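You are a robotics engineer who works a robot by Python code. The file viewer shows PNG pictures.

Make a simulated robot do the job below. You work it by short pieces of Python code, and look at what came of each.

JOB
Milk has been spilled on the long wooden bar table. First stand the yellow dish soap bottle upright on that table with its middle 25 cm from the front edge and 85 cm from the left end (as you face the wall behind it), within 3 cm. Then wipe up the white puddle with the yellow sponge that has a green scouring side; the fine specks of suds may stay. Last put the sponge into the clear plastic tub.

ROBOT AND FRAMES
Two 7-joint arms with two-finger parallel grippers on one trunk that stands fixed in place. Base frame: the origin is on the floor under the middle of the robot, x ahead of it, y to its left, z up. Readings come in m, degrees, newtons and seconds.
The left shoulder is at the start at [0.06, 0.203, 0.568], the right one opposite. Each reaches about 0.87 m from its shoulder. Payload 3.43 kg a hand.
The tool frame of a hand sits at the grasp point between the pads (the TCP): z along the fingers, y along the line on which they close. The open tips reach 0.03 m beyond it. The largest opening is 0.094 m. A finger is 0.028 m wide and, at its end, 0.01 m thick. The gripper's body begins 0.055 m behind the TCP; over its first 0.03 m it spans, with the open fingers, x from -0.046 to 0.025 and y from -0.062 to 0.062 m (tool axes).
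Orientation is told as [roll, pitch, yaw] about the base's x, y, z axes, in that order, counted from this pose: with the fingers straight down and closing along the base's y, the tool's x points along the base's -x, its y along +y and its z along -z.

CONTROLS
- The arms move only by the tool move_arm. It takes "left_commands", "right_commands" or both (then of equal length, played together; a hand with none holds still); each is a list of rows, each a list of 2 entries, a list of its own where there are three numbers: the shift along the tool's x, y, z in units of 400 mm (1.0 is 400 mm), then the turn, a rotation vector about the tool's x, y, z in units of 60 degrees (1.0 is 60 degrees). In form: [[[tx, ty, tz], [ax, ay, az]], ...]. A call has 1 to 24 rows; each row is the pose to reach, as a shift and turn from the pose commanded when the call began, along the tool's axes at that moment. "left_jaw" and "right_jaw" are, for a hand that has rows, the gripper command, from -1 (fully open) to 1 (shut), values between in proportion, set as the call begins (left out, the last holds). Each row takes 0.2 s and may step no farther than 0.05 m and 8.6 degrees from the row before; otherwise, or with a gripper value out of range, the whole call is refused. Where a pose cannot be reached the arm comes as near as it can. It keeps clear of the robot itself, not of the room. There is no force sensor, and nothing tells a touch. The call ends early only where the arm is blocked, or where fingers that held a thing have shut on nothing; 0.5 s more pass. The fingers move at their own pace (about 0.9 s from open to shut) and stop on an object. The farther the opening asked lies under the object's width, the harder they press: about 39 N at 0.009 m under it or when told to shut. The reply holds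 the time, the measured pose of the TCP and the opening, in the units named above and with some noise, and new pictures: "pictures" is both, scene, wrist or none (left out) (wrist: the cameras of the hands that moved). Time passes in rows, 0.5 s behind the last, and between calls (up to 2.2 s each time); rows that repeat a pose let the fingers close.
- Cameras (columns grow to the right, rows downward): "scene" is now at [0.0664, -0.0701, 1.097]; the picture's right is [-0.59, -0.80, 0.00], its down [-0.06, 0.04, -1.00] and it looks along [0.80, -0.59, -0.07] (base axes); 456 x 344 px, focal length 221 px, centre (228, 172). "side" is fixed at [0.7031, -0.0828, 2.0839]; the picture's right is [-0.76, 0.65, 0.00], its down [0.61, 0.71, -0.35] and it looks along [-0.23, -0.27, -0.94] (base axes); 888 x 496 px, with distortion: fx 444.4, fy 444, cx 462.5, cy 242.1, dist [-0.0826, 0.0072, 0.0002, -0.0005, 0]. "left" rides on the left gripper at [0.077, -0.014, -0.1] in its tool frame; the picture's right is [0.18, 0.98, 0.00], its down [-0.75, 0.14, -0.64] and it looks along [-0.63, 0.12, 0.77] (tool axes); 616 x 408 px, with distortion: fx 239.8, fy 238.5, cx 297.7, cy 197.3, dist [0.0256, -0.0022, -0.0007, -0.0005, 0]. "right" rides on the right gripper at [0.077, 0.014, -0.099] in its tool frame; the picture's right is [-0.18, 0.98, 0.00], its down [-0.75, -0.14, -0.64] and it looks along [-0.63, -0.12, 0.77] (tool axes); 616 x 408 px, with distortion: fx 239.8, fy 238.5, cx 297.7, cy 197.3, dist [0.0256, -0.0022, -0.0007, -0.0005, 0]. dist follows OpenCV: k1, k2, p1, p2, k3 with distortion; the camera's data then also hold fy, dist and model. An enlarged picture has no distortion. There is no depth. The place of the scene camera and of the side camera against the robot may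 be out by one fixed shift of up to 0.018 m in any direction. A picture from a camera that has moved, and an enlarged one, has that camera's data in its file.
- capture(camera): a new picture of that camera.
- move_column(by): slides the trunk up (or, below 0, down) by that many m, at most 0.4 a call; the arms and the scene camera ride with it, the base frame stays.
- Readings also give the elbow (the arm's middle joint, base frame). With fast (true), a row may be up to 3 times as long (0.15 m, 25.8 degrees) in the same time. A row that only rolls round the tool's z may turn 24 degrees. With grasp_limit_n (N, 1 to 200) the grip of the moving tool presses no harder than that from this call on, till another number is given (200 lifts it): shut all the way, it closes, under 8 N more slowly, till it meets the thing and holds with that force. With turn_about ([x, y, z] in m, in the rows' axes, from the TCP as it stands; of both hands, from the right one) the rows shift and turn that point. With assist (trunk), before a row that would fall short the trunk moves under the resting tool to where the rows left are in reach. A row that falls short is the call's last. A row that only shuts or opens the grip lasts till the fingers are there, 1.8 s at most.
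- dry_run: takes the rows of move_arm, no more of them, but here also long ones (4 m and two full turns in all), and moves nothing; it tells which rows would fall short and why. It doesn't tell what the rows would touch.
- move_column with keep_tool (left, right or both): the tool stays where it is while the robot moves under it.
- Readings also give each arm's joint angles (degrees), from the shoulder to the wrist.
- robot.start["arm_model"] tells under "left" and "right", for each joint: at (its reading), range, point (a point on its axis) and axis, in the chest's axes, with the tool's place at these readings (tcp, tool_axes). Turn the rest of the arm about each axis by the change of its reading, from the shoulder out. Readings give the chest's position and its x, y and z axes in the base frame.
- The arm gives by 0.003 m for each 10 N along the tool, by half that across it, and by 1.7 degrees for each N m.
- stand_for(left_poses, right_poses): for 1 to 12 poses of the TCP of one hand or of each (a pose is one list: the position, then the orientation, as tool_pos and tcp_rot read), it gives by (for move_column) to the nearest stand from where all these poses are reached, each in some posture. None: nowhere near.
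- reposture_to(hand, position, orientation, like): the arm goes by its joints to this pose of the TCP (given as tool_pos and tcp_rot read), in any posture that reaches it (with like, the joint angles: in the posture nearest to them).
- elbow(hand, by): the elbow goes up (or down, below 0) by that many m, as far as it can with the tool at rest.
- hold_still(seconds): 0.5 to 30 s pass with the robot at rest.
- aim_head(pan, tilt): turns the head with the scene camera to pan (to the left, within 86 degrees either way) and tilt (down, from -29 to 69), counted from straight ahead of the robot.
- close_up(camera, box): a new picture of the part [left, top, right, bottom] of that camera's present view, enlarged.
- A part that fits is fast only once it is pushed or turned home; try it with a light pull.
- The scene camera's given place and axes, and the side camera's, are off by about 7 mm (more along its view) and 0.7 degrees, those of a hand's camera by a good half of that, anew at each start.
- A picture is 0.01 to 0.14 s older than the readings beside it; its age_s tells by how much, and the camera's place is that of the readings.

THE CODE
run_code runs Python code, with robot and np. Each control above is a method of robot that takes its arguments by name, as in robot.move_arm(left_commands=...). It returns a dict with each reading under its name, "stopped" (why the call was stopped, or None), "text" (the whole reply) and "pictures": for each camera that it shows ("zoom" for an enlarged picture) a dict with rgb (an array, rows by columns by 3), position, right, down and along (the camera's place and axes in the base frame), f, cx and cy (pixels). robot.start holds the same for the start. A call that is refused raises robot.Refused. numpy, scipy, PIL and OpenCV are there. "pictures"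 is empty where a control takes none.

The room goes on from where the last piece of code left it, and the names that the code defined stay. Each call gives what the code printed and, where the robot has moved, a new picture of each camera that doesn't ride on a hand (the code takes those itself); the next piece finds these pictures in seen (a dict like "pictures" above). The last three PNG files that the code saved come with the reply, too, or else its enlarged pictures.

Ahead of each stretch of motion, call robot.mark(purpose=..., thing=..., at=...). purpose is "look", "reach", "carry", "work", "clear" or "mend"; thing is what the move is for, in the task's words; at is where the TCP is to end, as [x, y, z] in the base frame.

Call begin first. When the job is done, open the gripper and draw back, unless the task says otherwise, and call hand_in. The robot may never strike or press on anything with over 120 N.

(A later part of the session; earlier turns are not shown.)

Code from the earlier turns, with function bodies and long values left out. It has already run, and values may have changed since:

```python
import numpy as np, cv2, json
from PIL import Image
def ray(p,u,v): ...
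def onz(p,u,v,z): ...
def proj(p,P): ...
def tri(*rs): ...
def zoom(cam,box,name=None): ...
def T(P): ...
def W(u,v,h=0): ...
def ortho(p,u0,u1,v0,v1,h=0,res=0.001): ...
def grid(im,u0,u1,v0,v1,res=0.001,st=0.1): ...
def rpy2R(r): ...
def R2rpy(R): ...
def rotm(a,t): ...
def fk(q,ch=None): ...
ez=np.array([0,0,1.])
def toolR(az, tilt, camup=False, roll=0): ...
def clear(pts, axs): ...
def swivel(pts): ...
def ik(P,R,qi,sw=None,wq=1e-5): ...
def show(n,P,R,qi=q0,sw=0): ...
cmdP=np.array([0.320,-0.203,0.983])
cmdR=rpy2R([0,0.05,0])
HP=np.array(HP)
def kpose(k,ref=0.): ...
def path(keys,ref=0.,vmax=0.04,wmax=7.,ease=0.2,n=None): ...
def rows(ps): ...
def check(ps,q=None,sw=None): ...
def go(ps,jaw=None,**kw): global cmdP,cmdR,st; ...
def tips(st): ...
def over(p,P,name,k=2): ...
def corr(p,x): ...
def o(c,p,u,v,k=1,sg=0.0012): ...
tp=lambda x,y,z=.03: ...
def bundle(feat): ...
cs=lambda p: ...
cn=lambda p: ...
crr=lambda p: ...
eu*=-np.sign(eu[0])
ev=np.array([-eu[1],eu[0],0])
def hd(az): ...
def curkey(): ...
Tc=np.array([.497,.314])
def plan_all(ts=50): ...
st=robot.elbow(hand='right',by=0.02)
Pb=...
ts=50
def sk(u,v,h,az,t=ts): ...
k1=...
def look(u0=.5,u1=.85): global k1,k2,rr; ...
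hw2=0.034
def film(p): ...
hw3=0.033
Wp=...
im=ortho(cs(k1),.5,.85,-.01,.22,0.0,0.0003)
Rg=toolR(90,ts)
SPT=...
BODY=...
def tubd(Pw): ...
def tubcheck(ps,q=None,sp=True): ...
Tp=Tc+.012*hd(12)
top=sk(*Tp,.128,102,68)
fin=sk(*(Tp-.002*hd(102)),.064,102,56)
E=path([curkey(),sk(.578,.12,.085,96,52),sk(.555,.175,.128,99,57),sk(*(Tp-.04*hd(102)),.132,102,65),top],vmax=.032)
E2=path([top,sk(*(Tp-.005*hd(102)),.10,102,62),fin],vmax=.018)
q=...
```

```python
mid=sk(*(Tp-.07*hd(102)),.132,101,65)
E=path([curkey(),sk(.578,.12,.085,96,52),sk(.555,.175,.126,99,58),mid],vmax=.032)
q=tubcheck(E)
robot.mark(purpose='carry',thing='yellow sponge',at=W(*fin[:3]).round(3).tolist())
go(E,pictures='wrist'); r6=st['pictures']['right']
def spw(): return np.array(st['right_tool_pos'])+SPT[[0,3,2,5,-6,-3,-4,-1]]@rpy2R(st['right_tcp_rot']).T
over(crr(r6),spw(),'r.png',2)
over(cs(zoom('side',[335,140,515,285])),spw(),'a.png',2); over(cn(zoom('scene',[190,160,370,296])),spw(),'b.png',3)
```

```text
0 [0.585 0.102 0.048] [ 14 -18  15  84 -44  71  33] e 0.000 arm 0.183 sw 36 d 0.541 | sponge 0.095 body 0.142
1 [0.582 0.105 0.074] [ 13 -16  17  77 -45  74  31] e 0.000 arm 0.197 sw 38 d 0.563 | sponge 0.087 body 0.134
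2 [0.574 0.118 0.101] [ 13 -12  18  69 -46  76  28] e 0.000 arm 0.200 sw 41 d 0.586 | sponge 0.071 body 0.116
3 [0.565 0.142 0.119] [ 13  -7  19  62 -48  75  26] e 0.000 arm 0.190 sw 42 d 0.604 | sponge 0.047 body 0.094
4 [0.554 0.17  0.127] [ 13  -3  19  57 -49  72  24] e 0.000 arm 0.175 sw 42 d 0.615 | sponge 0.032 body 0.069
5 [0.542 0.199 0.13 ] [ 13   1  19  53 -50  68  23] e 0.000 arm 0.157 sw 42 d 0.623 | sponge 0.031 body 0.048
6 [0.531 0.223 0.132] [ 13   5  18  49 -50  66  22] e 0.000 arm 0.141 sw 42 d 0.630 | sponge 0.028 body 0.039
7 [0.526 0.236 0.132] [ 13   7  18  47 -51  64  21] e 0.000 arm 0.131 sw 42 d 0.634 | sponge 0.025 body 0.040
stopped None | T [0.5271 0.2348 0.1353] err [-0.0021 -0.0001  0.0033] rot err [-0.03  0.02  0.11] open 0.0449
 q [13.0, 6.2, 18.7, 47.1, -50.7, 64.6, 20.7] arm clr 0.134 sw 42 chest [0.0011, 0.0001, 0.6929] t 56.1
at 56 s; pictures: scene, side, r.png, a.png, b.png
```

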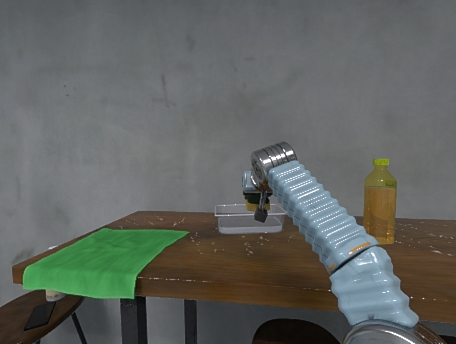

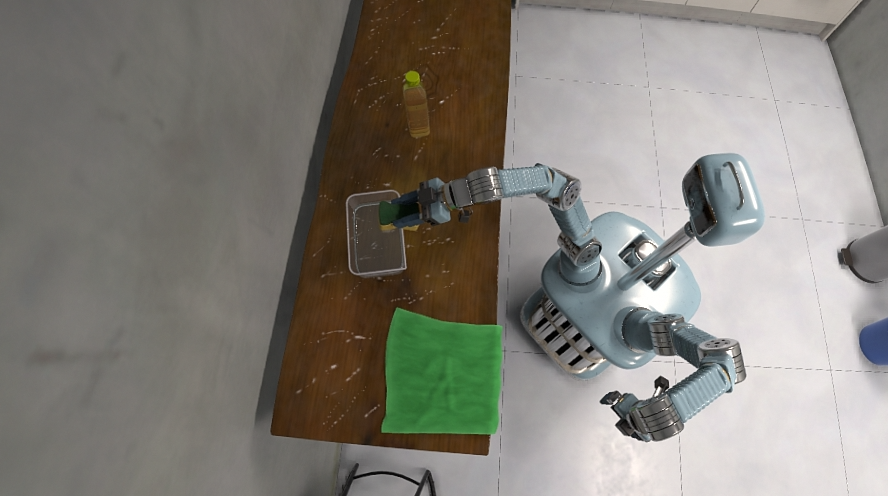

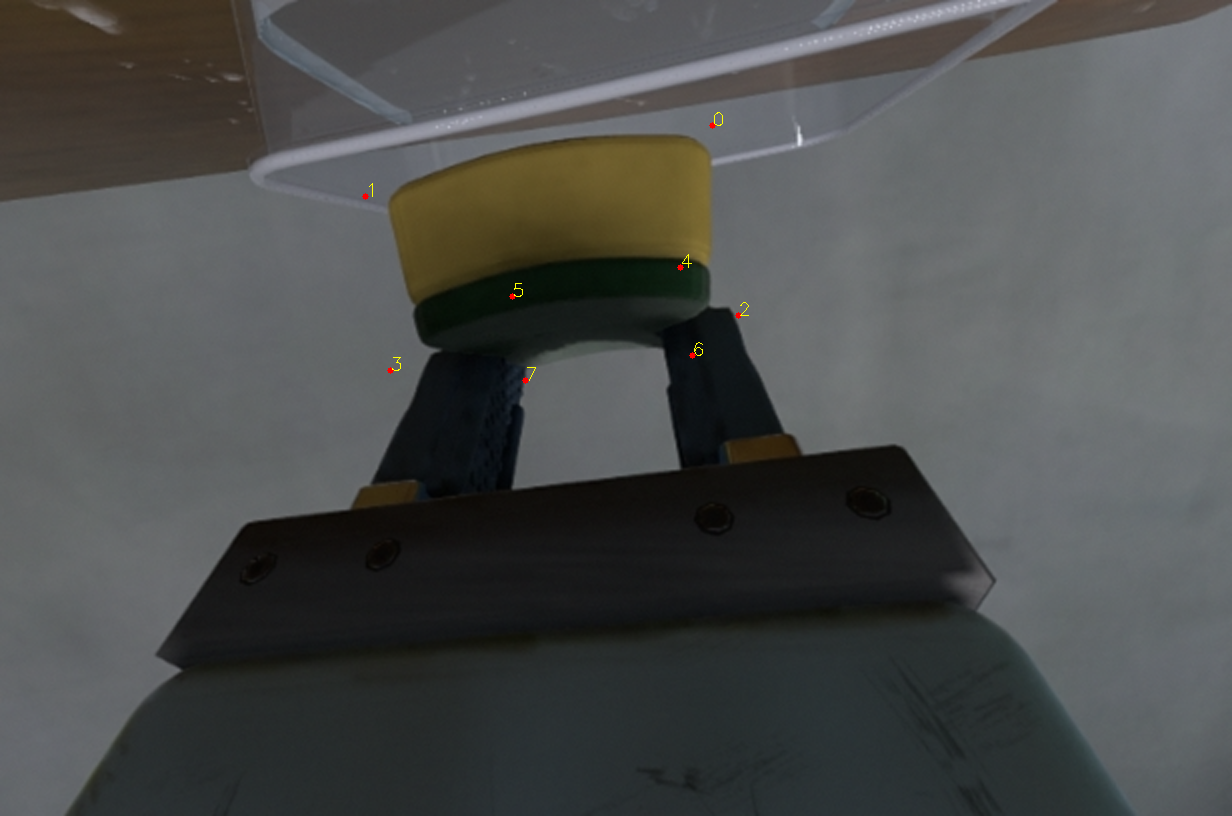

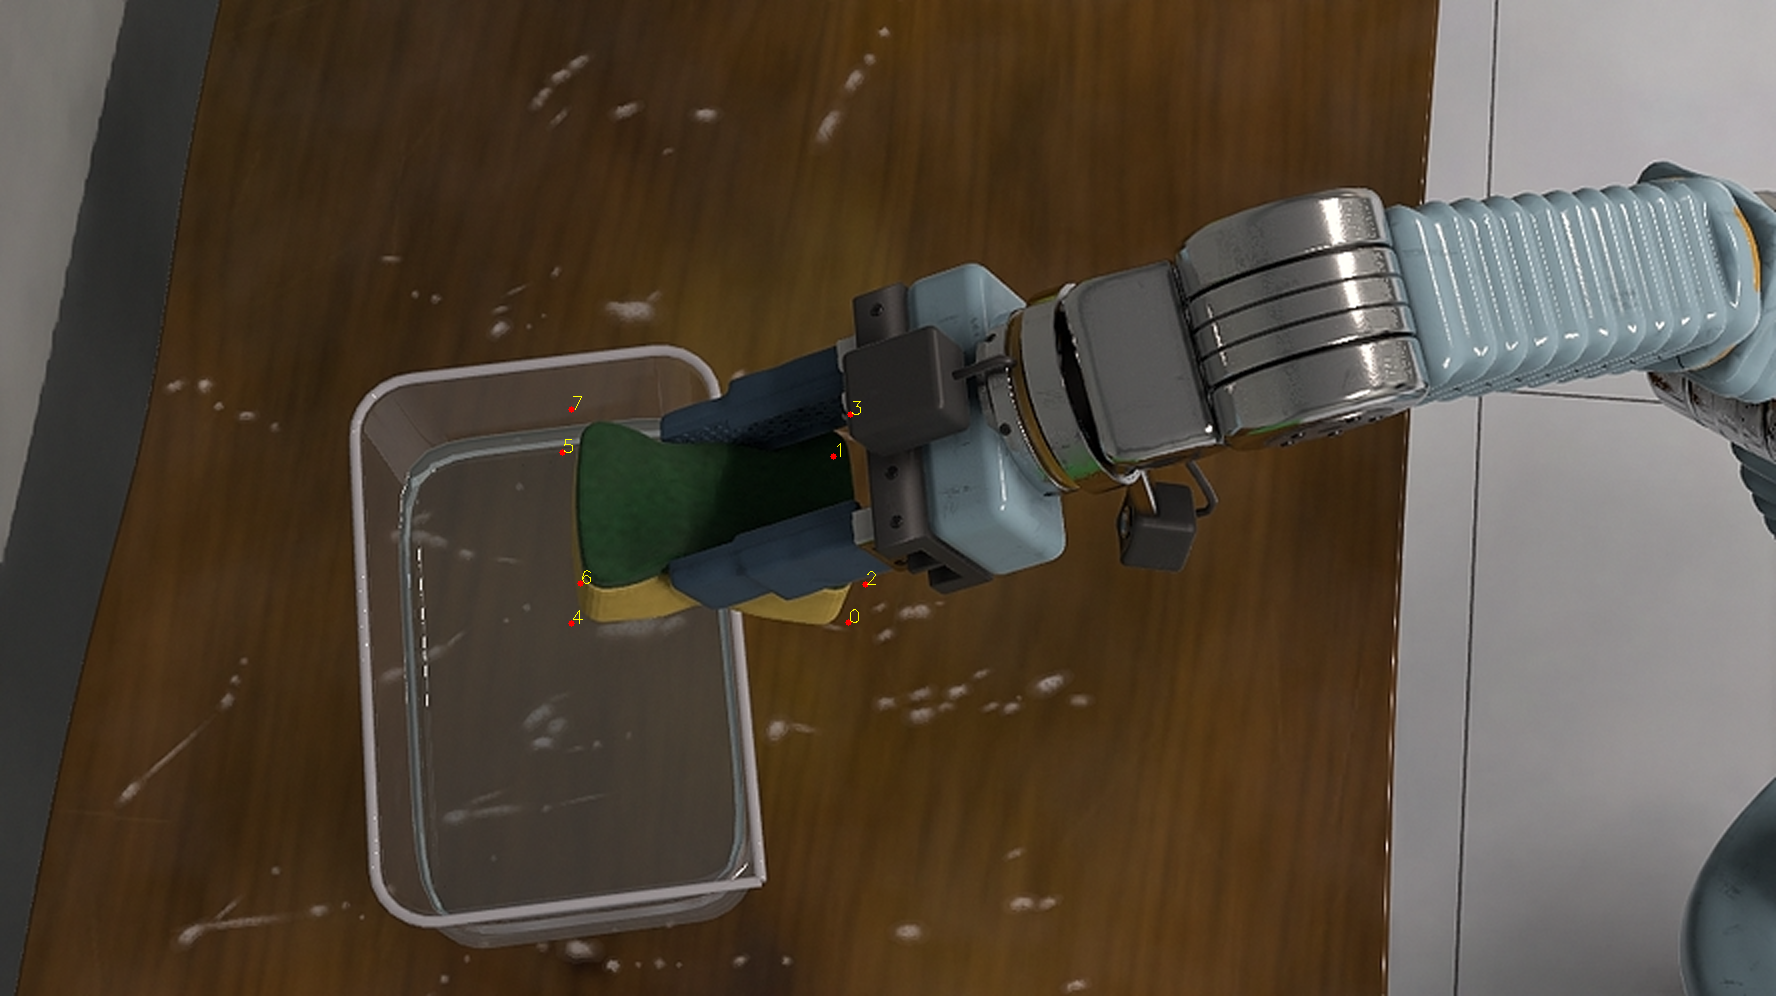

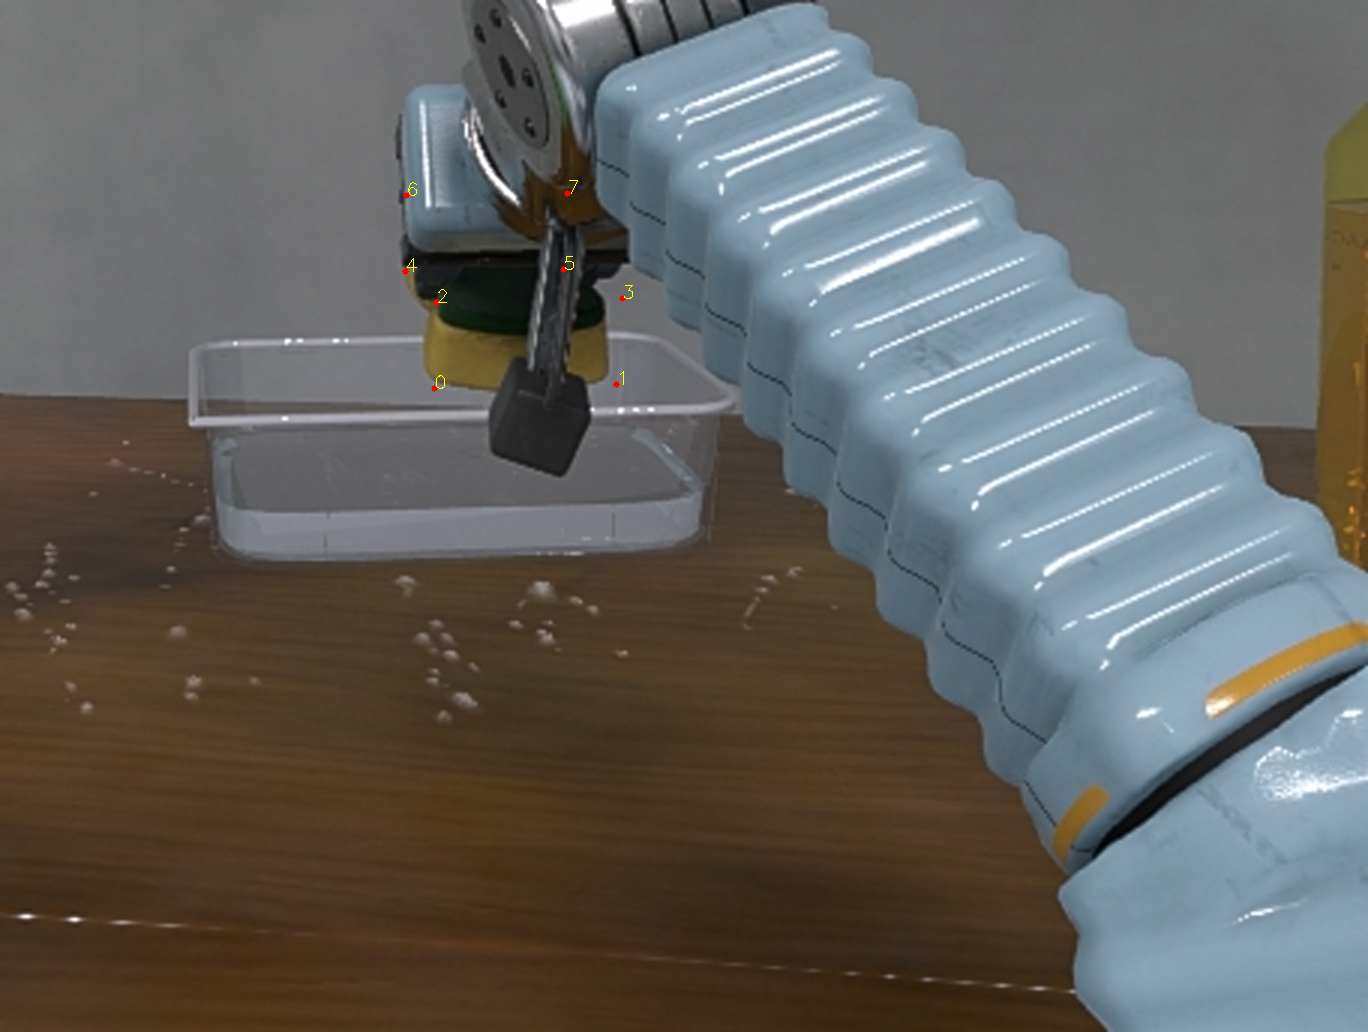

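```python
fin=sk(*(Tp-.001*hd(102)),.062,102,57)
E2=path([mid,sk(*(Tp-.035*hd(102)),.130,102,68),sk(*(Tp-.008*hd(102)),.116,102,68),sk(*(Tp-.003*hd(102)),.09,102,62),fin],vmax=.018)
qc=np.array(st['right_joint angles'])
for sw in (42,25,15):
    q=ik(cmdP,cmdR,qc,sw,1e-6)[0];print(sw,q.round(),fk(q)[2][3]-fk(qc)[2][3]);_=tubcheck(E2,q)
print(robot.dry_run(right_commands=rows(E2))['text'])
```

```text
42 [ 14.   7.  20.  47. -51.  64.  21.] [ 0.0019 -0.0009 -0.0008]
0 [0.524 0.243 0.132] [ 14   7  19  47 -51  63  21] e 0.000 arm 0.127 sw 42 d 0.635 | sponge 0.023 body 0.042
1 [0.521 0.257 0.131] [ 15   9  19  45 -50  60  20] e 0.000 arm 0.118 sw 41 d 0.637 | sponge 0.018 body 0.047
2 [0.518 0.272 0.13 ] [ 15  12  19  42 -50  60  18] e 0.000 arm 0.105 sw 42 d 0.643 | sponge 0.012 body 0.052
3 [0.515 0.287 0.125] [ 15  15  19  38 -50  60  17] e 0.000 arm 0.092 sw 42 d 0.648 | sponge 0.016 body 0.049
4 [0.513 0.298 0.114] [ 16  15  19  38 -50  58  17] e 0.000 arm 0.084 sw 41 d 0.647 | sponge 0.024 body 0.043
5 [0.512 0.301 0.098] [ 16  17  20  36 -49  62  15] e 0.000 arm 0.075 sw 42 d 0.651 | sponge 0.015 body 0.035
6 [0.512 0.303 0.083] [ 17  19  20  34 -47  65  14] e 0.000 arm 0.068 sw 42 d 0.652 | sponge 0.011 body 0.022
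7 [0.511 0.304 0.069] [ 17  19  20  35 -47  67  14] e 0.000 arm 0.064 sw 41 d 0.651 | sponge 0.009 body 0.011
8 [0.511 0.304 0.062] [ 18  19  20  36 -46  67  15] e 0.000 arm 0.063 sw 41 d 0.650 | sponge 0.008 body 0.005
25 [-34.   8. -42.  47. -35.  60.  16.] [0.0025 0.0243 0.0076]
0 [0.524 0.243 0.132] [-32   9 -42  47 -33  58  15] e 0.000 arm 0.142 sw 25 d 0.635 | sponge 0.023 body 0.042
1 [0.521 0.257 0.131] [-29  10 -42  45 -29  55  13] e 0.000 arm 0.135 sw 22 d 0.637 | sponge 0.018 body 0.047
2 [0.518 0.272 0.13 ] [-23  13 -41  42 -23  55  10] e 0.000 arm 0.124 sw 18 d 0.643 | sponge 0.012 body 0.052
3 [0.515 0.287 0.125] [-18  16 -40  38 -18  55   7] e 0.000 arm 0.112 sw 14 d 0.648 | sponge 0.016 body 0.049
4 [0.513 0.298 0.114] [-16  17 -39  38 -17  53   7] e 0.000 arm 0.104 sw 12 d 0.647 | sponge 0.024 body 0.043
5 [0.512 0.301 0.098] [-13  19 -38  36 -14  57   6] e 0.000 arm 0.095 sw 11 d 0.651 | sponge 0.015 body 0.035
6 [0.512 0.303 0.083] [-11  20 -37  34 -12  60   5] e 0.000 arm 0.088 sw 9 d 0.652 | sponge 0.011 body 0.022
7 [0.511 0.304 0.069] [-10  20 -37  35 -12  62   5] e 0.000 arm 0.084 sw 9 d 0.651 | sponge 0.009 body 0.011
8 [0.511 0.304 0.062] [-10  20 -37  36 -12  62   5] e 0.000 arm 0.083 sw 9 d 0.650 | sponge 0.008 body 0.005
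15 [-47.  10. -63.  47. -25.  58.  12.] [0.0055 0.0384 0.0108]
0 [0.524 0.243 0.132] [-44  11 -62  47 -23  56  11] e 0.000 arm 0.147 sw 16 d 0.635 | sponge 0.023 body 0.042
1 [0.521 0.257 0.131] [-39  13 -60  45 -18  54   9] e 0.000 arm 0.140 sw 13 d 0.637 | sponge 0.018 body 0.047
2 [0.518 0.272 0.13 ] [-31  16 -58  42 -12  53   6] e 0.000 arm 0.128 sw 8 d 0.643 | sponge 0.012 body 0.052
3 [0.515 0.287 0.125] [-25  18 -55  38  -7  54   4] e 0.000 arm 0.115 sw 4 d 0.648 | sponge 0.016 body 0.049
4 [0.513 0.298 0.114] [-22  19 -54  38  -6  52   3] e 0.000 arm 0.106 sw 3 d 0.647 | sponge 0.024 body 0.043
5 [0.512 0.301 0.098] [-19  21 -53  36  -3  57   2] e 0.000 arm 0.098 sw 1 d 0.651 | sponge 0.015 body 0.035
6 [0.512 0.303 0.083] [-16  22 -52  34  -1  60   1] e 0.000 arm 0.090 sw -1 d 0.652 | sponge 0.011 body 0.022
7 [0.511 0.304 0.069] [-16  22 -52  35  -1  61   1] e 0.000 arm 0.086 sw -1 d 0.651 | sponge 0.009 body 0.011
8 [0.511 0.304 0.062] [-16  22 -52  36  -1  62   1] e 0.000 arm 0.085 sw -1 d 0.650 | sponge 0.008 body 0.005
every row is in reach
at 56 s; pictures: scene, side
```

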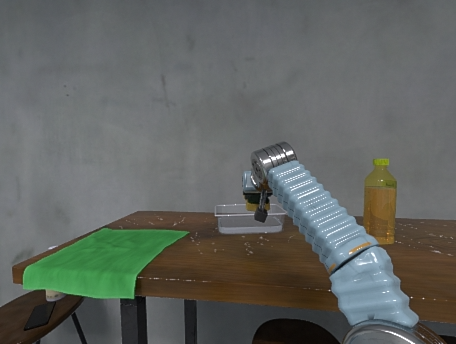

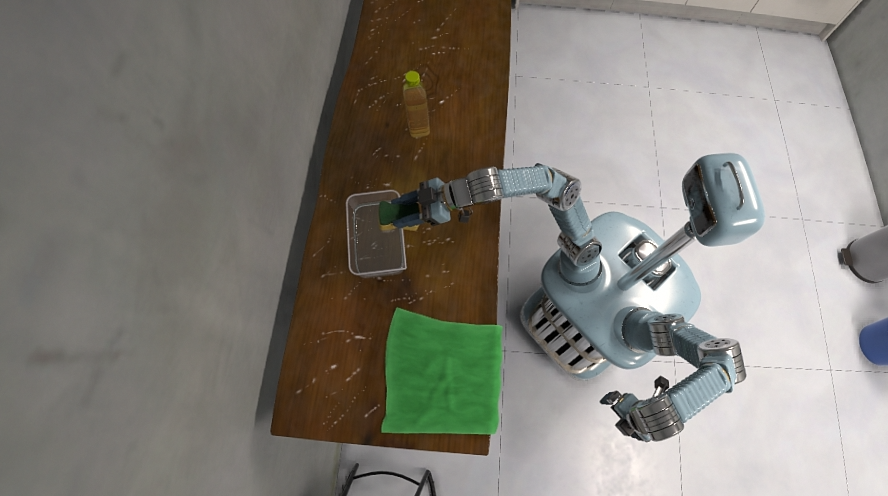

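```python
fin=sk(*(Tp-.001*hd(102)),.061,102,56)
E2=path([mid,sk(*(Tp-.035*hd(102)),.131,102,68),sk(*(Tp-.008*hd(102)),.116,102,68),sk(*(Tp-.003*hd(102)),.09,102,62),fin],vmax=.017)
robot.mark(purpose='carry',thing='yellow sponge',at=W(*fin[:3]).round(3).tolist())
st=robot.elbow(hand='right',by=0.01); print(st['stopped'],st['right_joint angles'],np.array(st['right_tool_pos'])-cmdP,st['right_opening'])
q=tubcheck(E2); c=clear(*fk(q)[2:]); d=robot.dry_run(right_commands=rows(E2))['text'];print(d,c)
if c>0.072 and d.startswith('every') and np.linalg.norm(np.array(st['right_tool_pos'])-cmdP)<0.006:
    go(E2,pictures='wrist'); r6=st['pictures']['right']
    Image.fromarray(r6['rgb'][::-1,::-1]).resize((1232,816),Image.LANCZOS).save('r.png')
    over(cs(zoom('side',[335,170,475,285])),None,'a.png',2); over(cn(zoom('scene',[195,165,305,248])),None,'b.png',3)
```

```text
None [-12.4, 6.2, -13.1, 46.8, -43.3, 62.5, 18.4] [-0.002   0.0002  0.0034] 0.0448
0 [0.524 0.243 0.132] [-11   7 -14  47 -42  60  18] e 0.000 arm 0.135 sw 33 d 0.635 | sponge 0.023 body 0.042
1 [0.521 0.257 0.132] [ -9   9 -14  45 -40  58  16] e 0.000 arm 0.128 sw 32 d 0.637 | sponge 0.018 body 0.048
2 [0.518 0.273 0.131] [ -6  12 -14  41 -36  57  14] e 0.000 arm 0.116 sw 29 d 0.644 | sponge 0.013 body 0.053
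3 [0.515 0.287 0.125] [ -3  15 -13  37 -33  57  12] e 0.000 arm 0.104 sw 27 d 0.649 | sponge 0.016 body 0.050
4 [0.513 0.298 0.114] [ -2  15 -13  38 -32  55  12] e 0.000 arm 0.096 sw 26 d 0.647 | sponge 0.024 body 0.042
5 [0.512 0.301 0.098] [  0  17 -13  36 -30  59  11] e 0.000 arm 0.088 sw 25 d 0.650 | sponge 0.014 body 0.034
6 [0.512 0.303 0.082] [  1  19 -12  34 -28  62  10] e 0.000 arm 0.081 sw 24 d 0.653 | sponge 0.011 body 0.022
7 [0.511 0.304 0.068] [  2  19 -12  34 -27  65   9] e 0.000 arm 0.075 sw 23 d 0.653 | sponge 0.009 body 0.011
8 [0.511 0.304 0.061] [  2  20 -12  34 -27  66   9] e 0.000 arm 0.073 sw 23 d 0.653 | sponge 0.008 body 0.005
every row is in reach 0.07308507836519379
stopped None | T [0.5125 0.3027 0.0619] err [-0.0015 -0.      0.0009] rot err [ 0.09 -0.18  0.25] open 0.045
 q [1.6, 19.0, -12.8, 34.3, -26.6, 65.4, 9.1] arm clr 0.076 sw 23 chest [0.0011, 0.0001, 0.6924] t 59.5
at 59 s; pictures: scene, side, r.png, a.png, b.png
```

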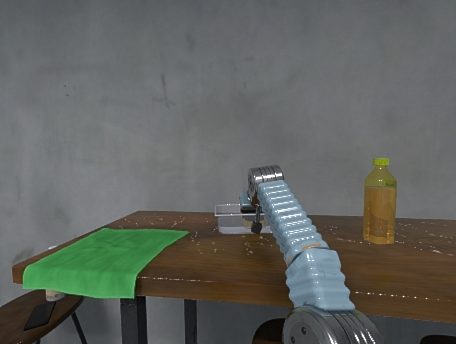

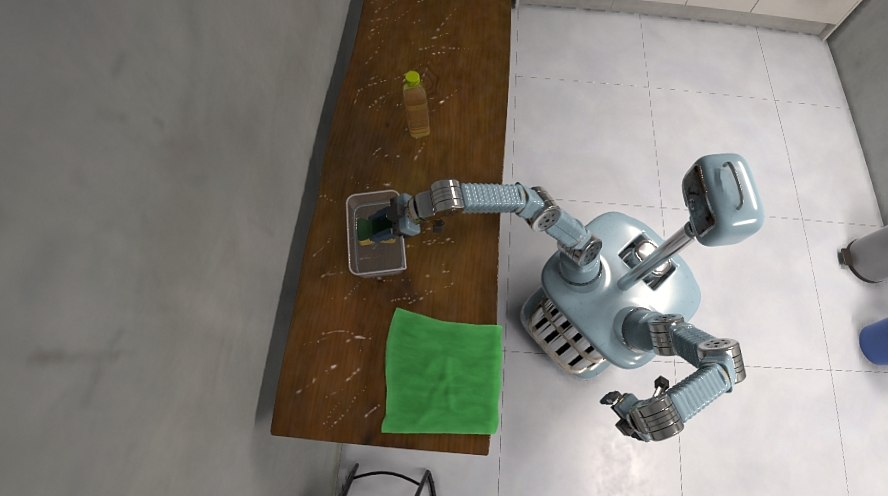

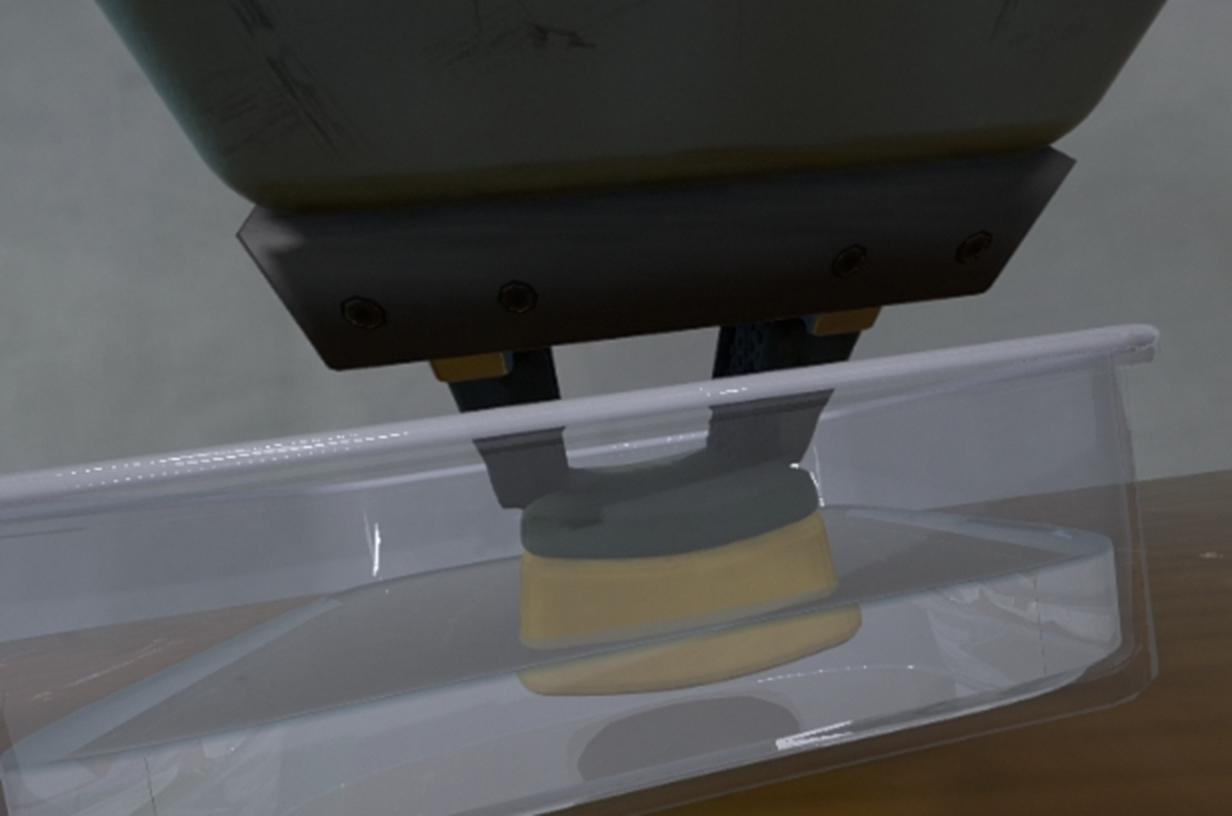

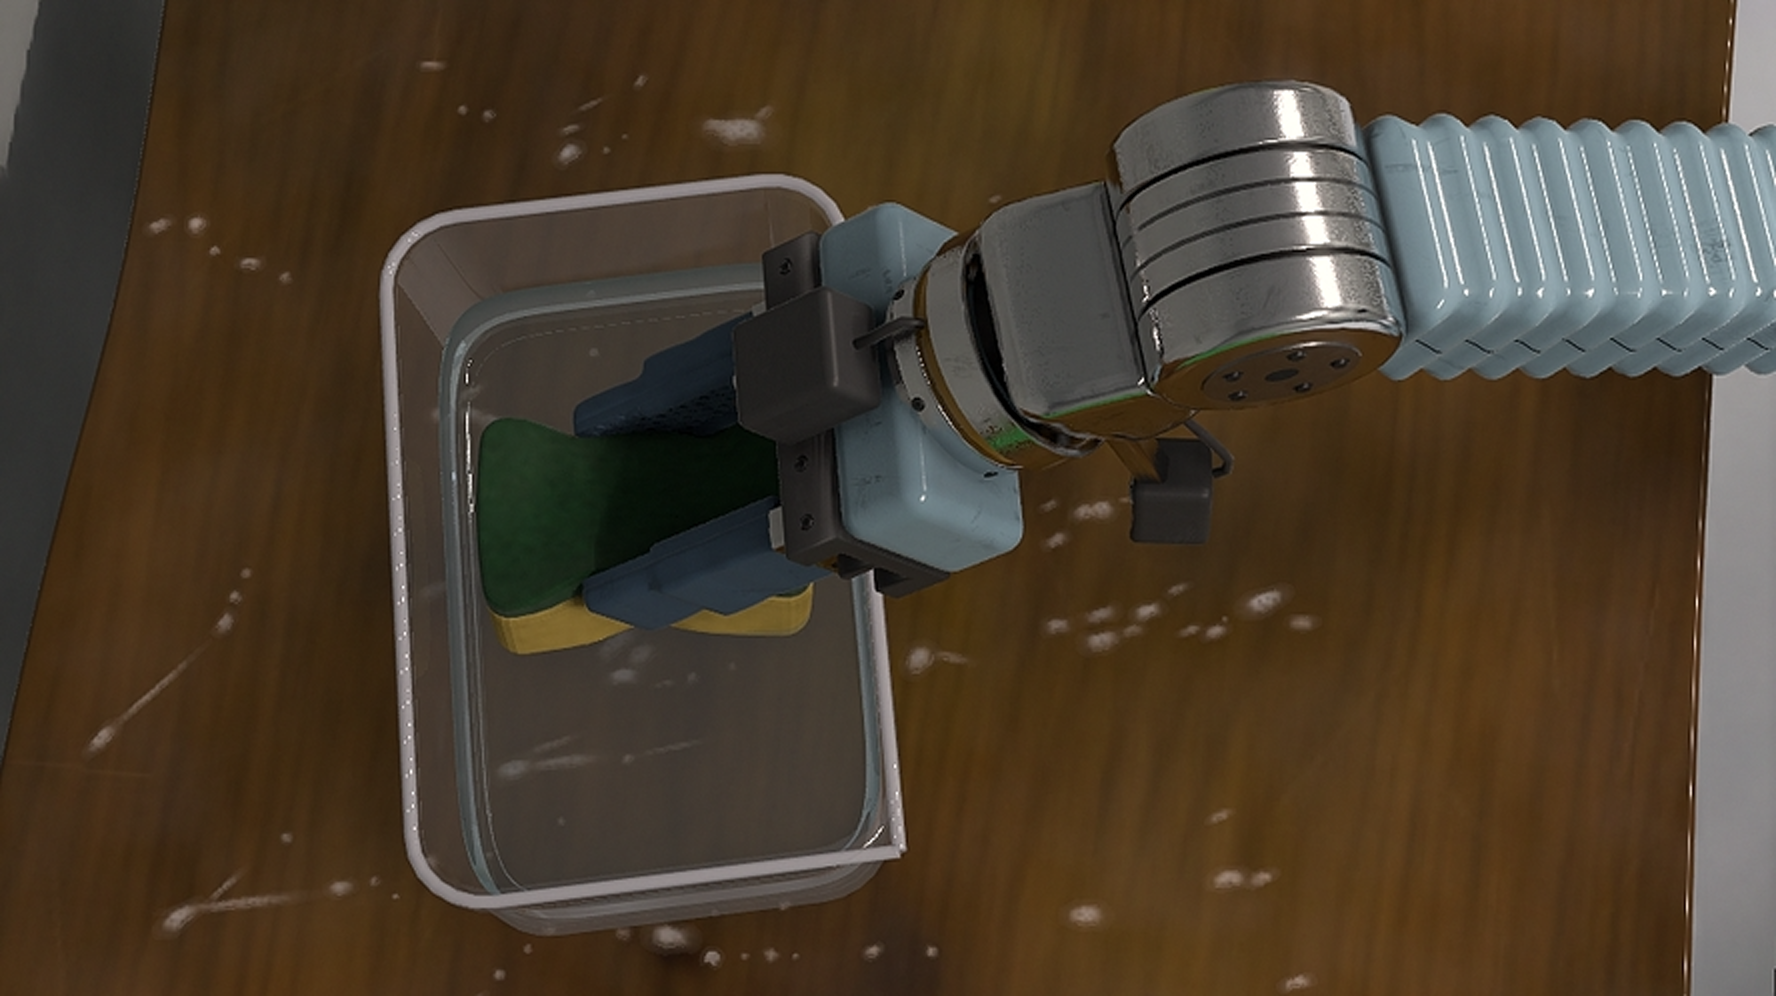

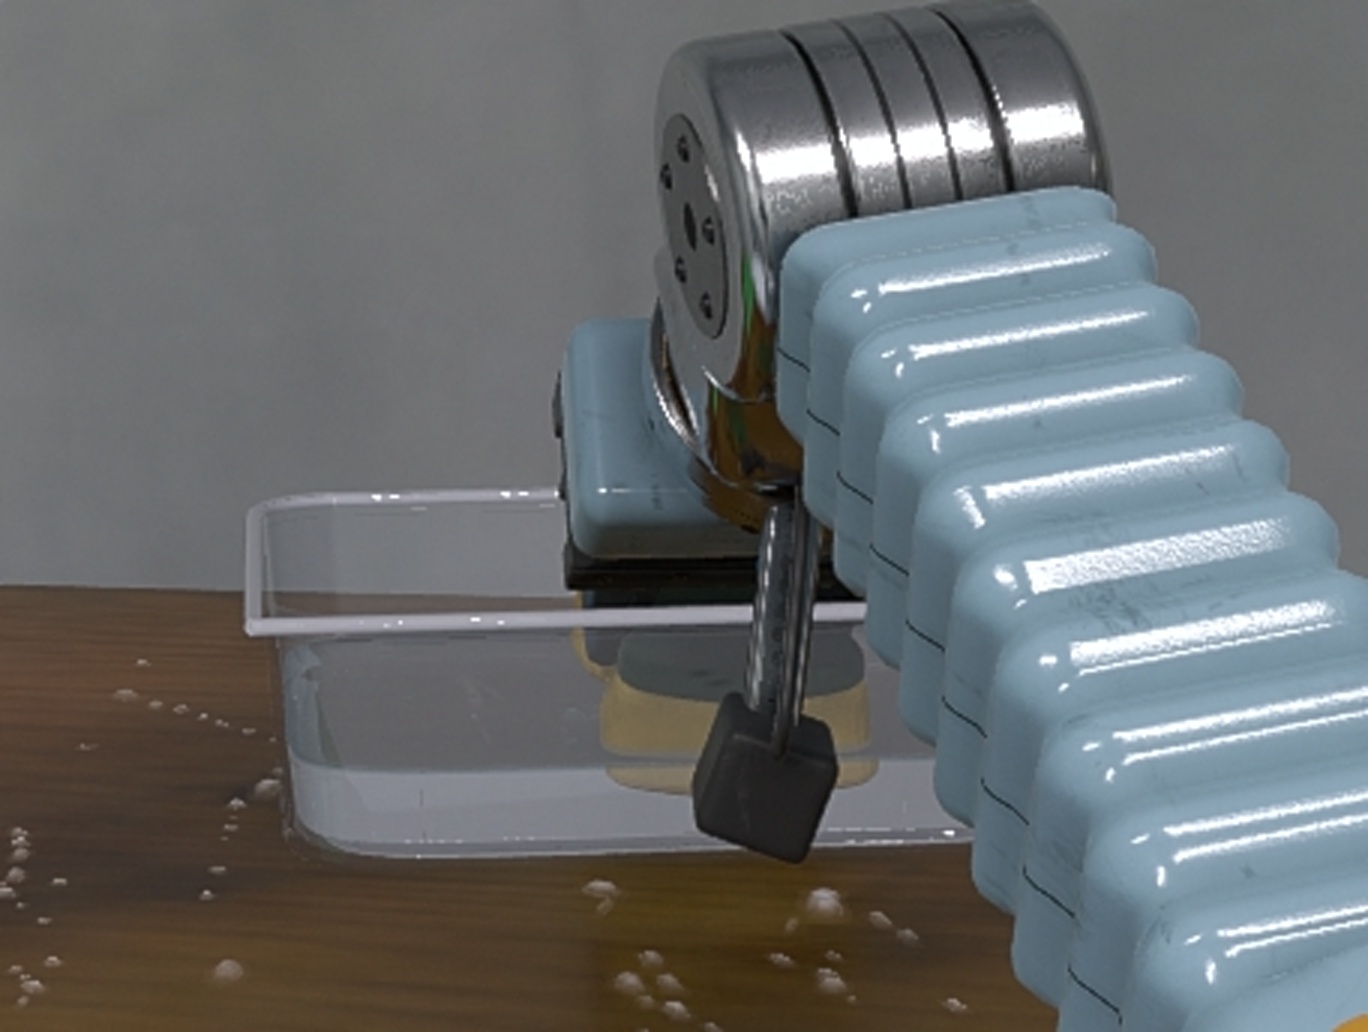

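```python
end=[.54,.04,.14,105,55]
G=path([fin,sk(*(Tp-.008*hd(102)),.095,102,62),sk(*(Tp-.04*hd(102)),.125,102,64),[.53,.17,.138,103,60],end],vmax=.032)
q=tubcheck(G); d=robot.dry_run(right_commands=rows(G))['text'];print(d)
robot.mark(purpose='clear',thing='yellow sponge',at=W(*end[:3]).round(3).tolist())
go([(cmdP,cmdR)],jaw=-1)
if d.startswith('every') and st['right_opening']>0.085:
    go(G)
    m1=zoom('side',[335,160,515,285]);m2=zoom('scene',[195,150,410,310]);m3=zoom('side',[370,65,470,165])
    over(cs(m1),None,'a.png',2); over(cn(m2),None,'b.png',3); over(cs(m3),Pb,'c.png',1)
```

```text
0 [0.512 0.303 0.074] [  1  19 -13  34 -27  63   9] e 0.000 arm 0.079 sw 23 d 0.652 | sponge 0.010 body 0.016
1 [0.513 0.296 0.098] [ -1  18 -13  34 -29  62  10] e 0.000 arm 0.088 sw 25 d 0.653 | sponge 0.014 body 0.034
2 [0.517 0.277 0.119] [ -4  15 -13  34 -32  63  11] e 0.000 arm 0.105 sw 27 d 0.652 | sponge 0.003 body 0.044
3 [0.522 0.25  0.129] [ -8  10 -13  41 -37  63  14] e 0.000 arm 0.127 sw 32 d 0.644 | sponge 0.018 body 0.041
4 [0.525 0.222 0.134] [-12   6 -11  46 -42  66  17] e 0.000 arm 0.145 sw 36 d 0.636 | sponge 0.030 body 0.041
5 [0.528 0.193 0.137] [-15   2  -9  50 -47  70  20] e 0.000 arm 0.160 sw 41 d 0.629 | sponge 0.038 body 0.055
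6 [0.531 0.164 0.138] [-18  -1  -6  54 -51  73  23] e 0.000 arm 0.173 sw 45 d 0.621 | sponge 0.044 body 0.077
7 [0.533 0.136 0.139] [-20  -4  -3  58 -54  77  25] e 0.000 arm 0.185 sw 49 d 0.613 | sponge 0.060 body 0.102
8 [0.535 0.107 0.139] [-21  -7   0  61 -56  81  28] e 0.000 arm 0.197 sw 53 d 0.605 | sponge 0.083 body 0.129
9 [0.538 0.078 0.14 ] [-23  -9   4  64 -58  85  30] e 0.000 arm 0.207 sw 56 d 0.599 | sponge 0.110 body 0.157
10 [0.539 0.053 0.14 ] [-24 -11   7  66 -59  88  32] e 0.000 arm 0.216 sw 58 d 0.594 | sponge 0.133 body 0.180
11 [0.54 0.04 0.14] [-24 -12   8  67 -59  90  33] e 0.000 arm 0.220 sw 58 d 0.592 | sponge 0.145 body 0.193
every row is in reach
stopped None | T [0.513  0.3045 0.0609] err [-0.0006 -0.0016 -0.0001] rot err [ 0.1   0.05 -0.21] open 0.094
 q [1.7, 19.3, -12.8, 33.7, -26.4, 65.8, 8.9] arm clr 0.075 sw 23 chest [0.0012, 0.0001, 0.6924] t 60.2
stopped None | T [0.5413 0.0399 0.143 ] err [-0.001  -0.0009  0.003 ] rot err [ 0.2  -0.23 -0.09] open 0.094
 q [-27.9, -11.2, 6.4, 65.7, -60.9, 91.7, 33.3] arm clr 0.217 sw 61 chest [0.0007, 0.0003, 0.6924] t 63.2
at 63 s; pictures: scene, side, a.png, b.png, c.png
```

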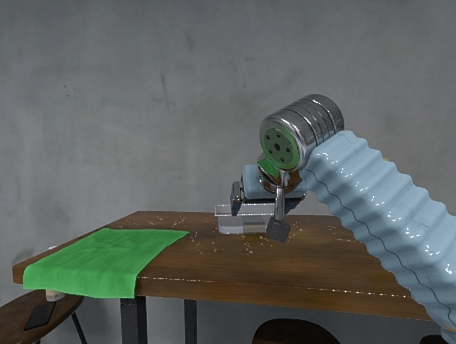

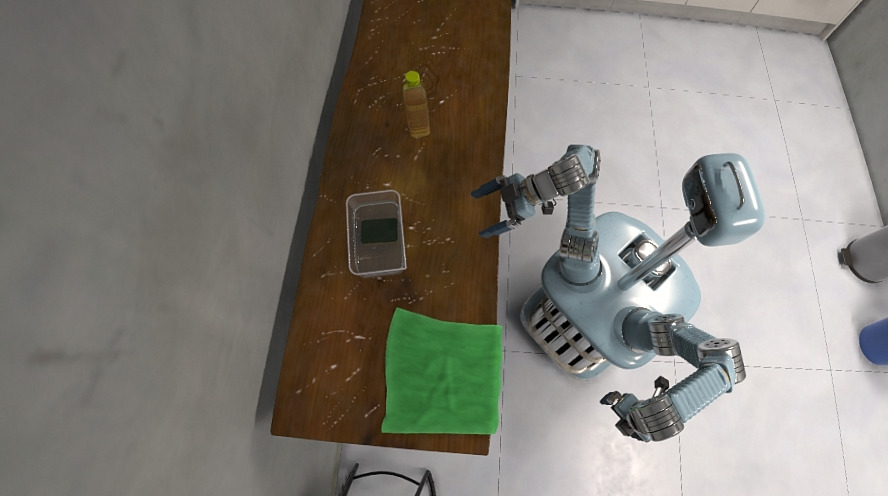

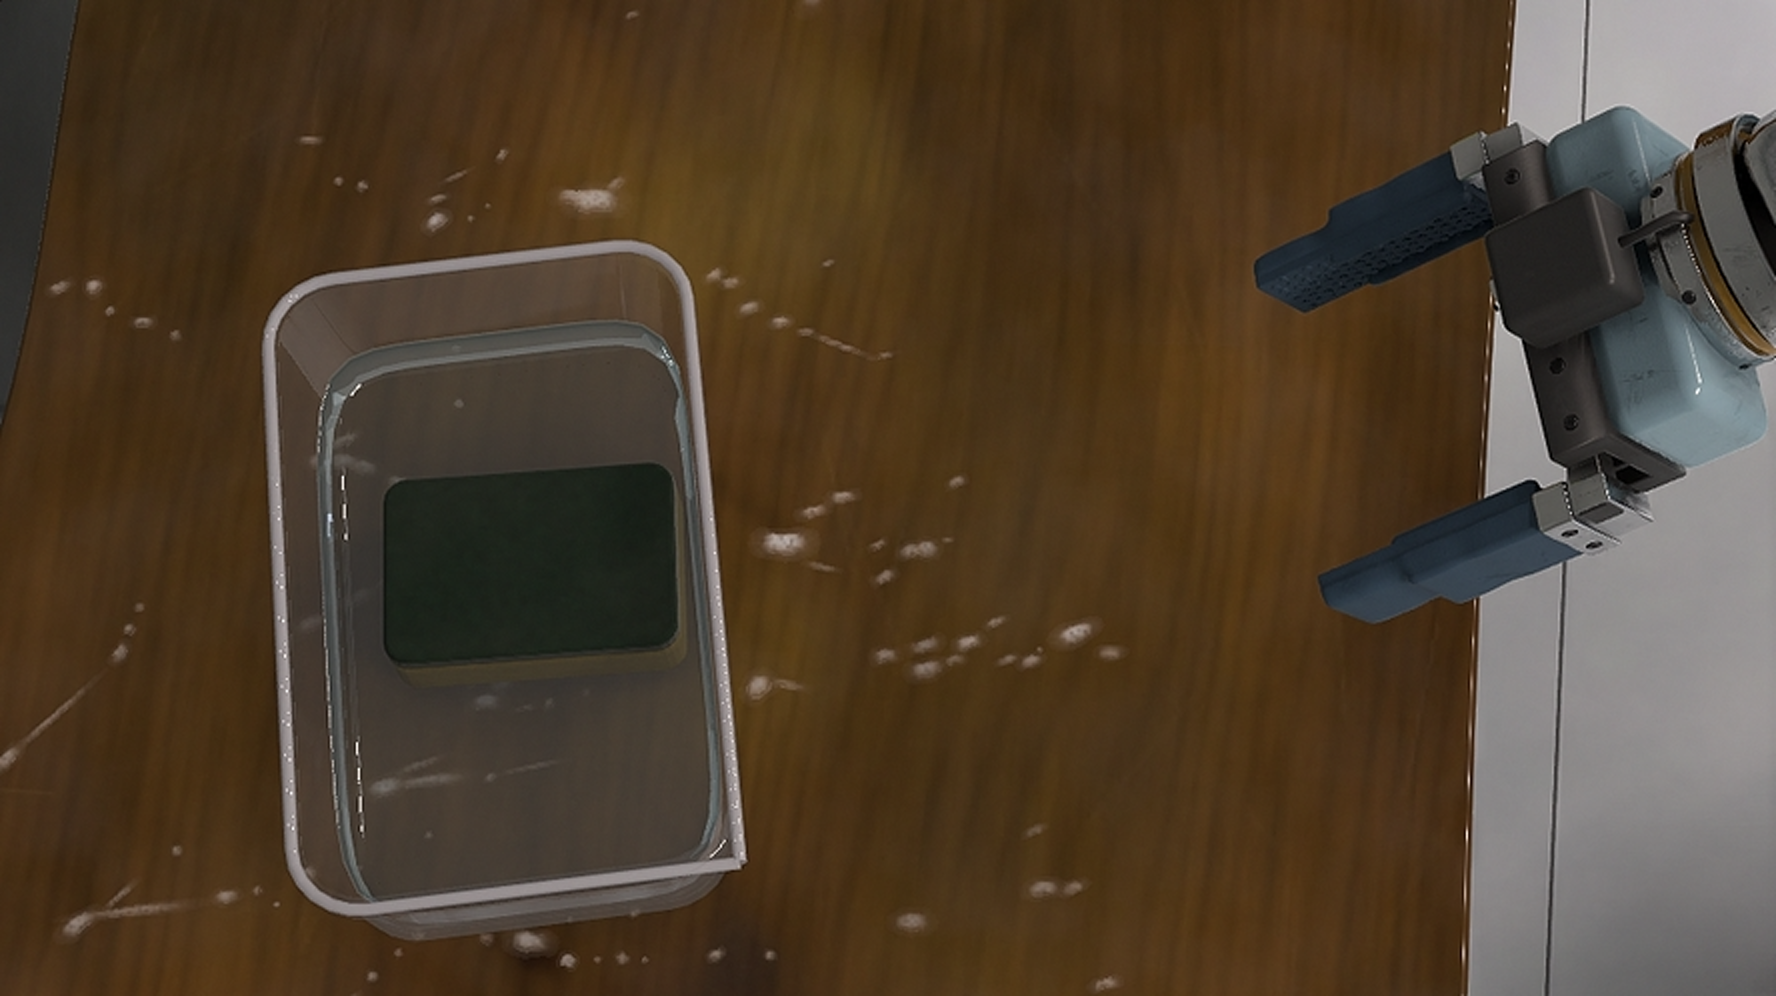

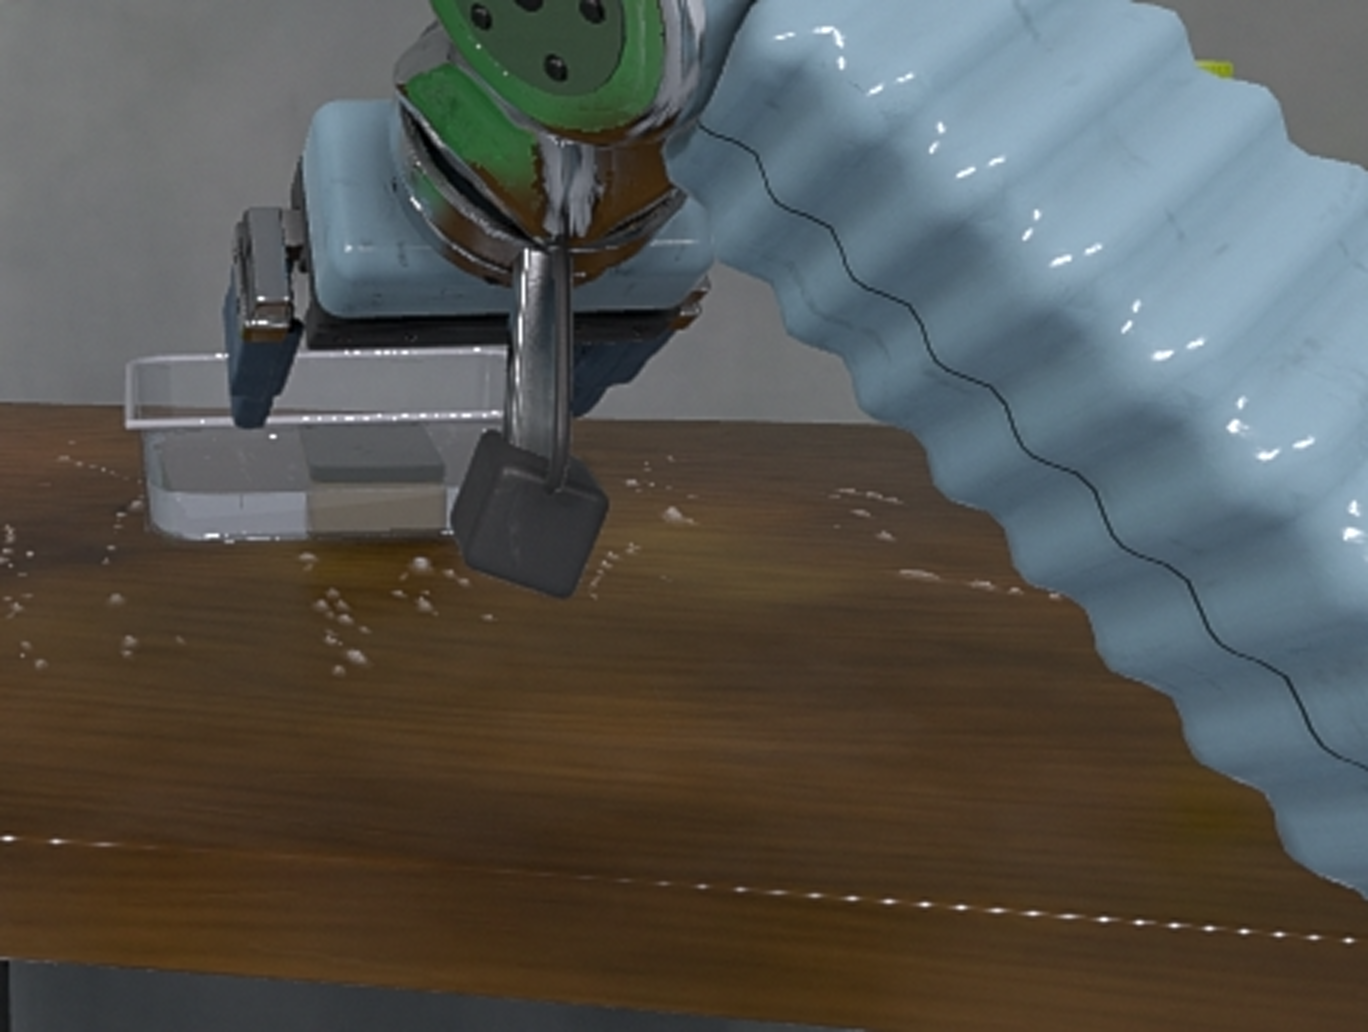

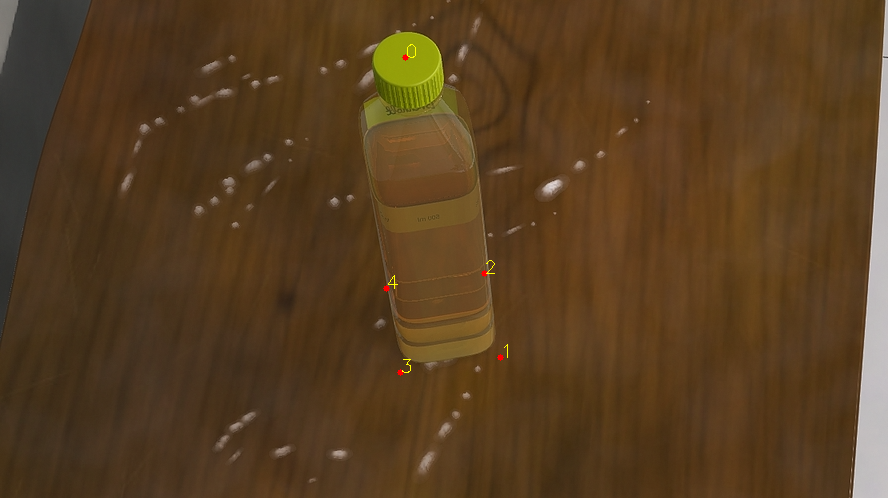

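Request:
hand_in()

```text
Handed in.
```

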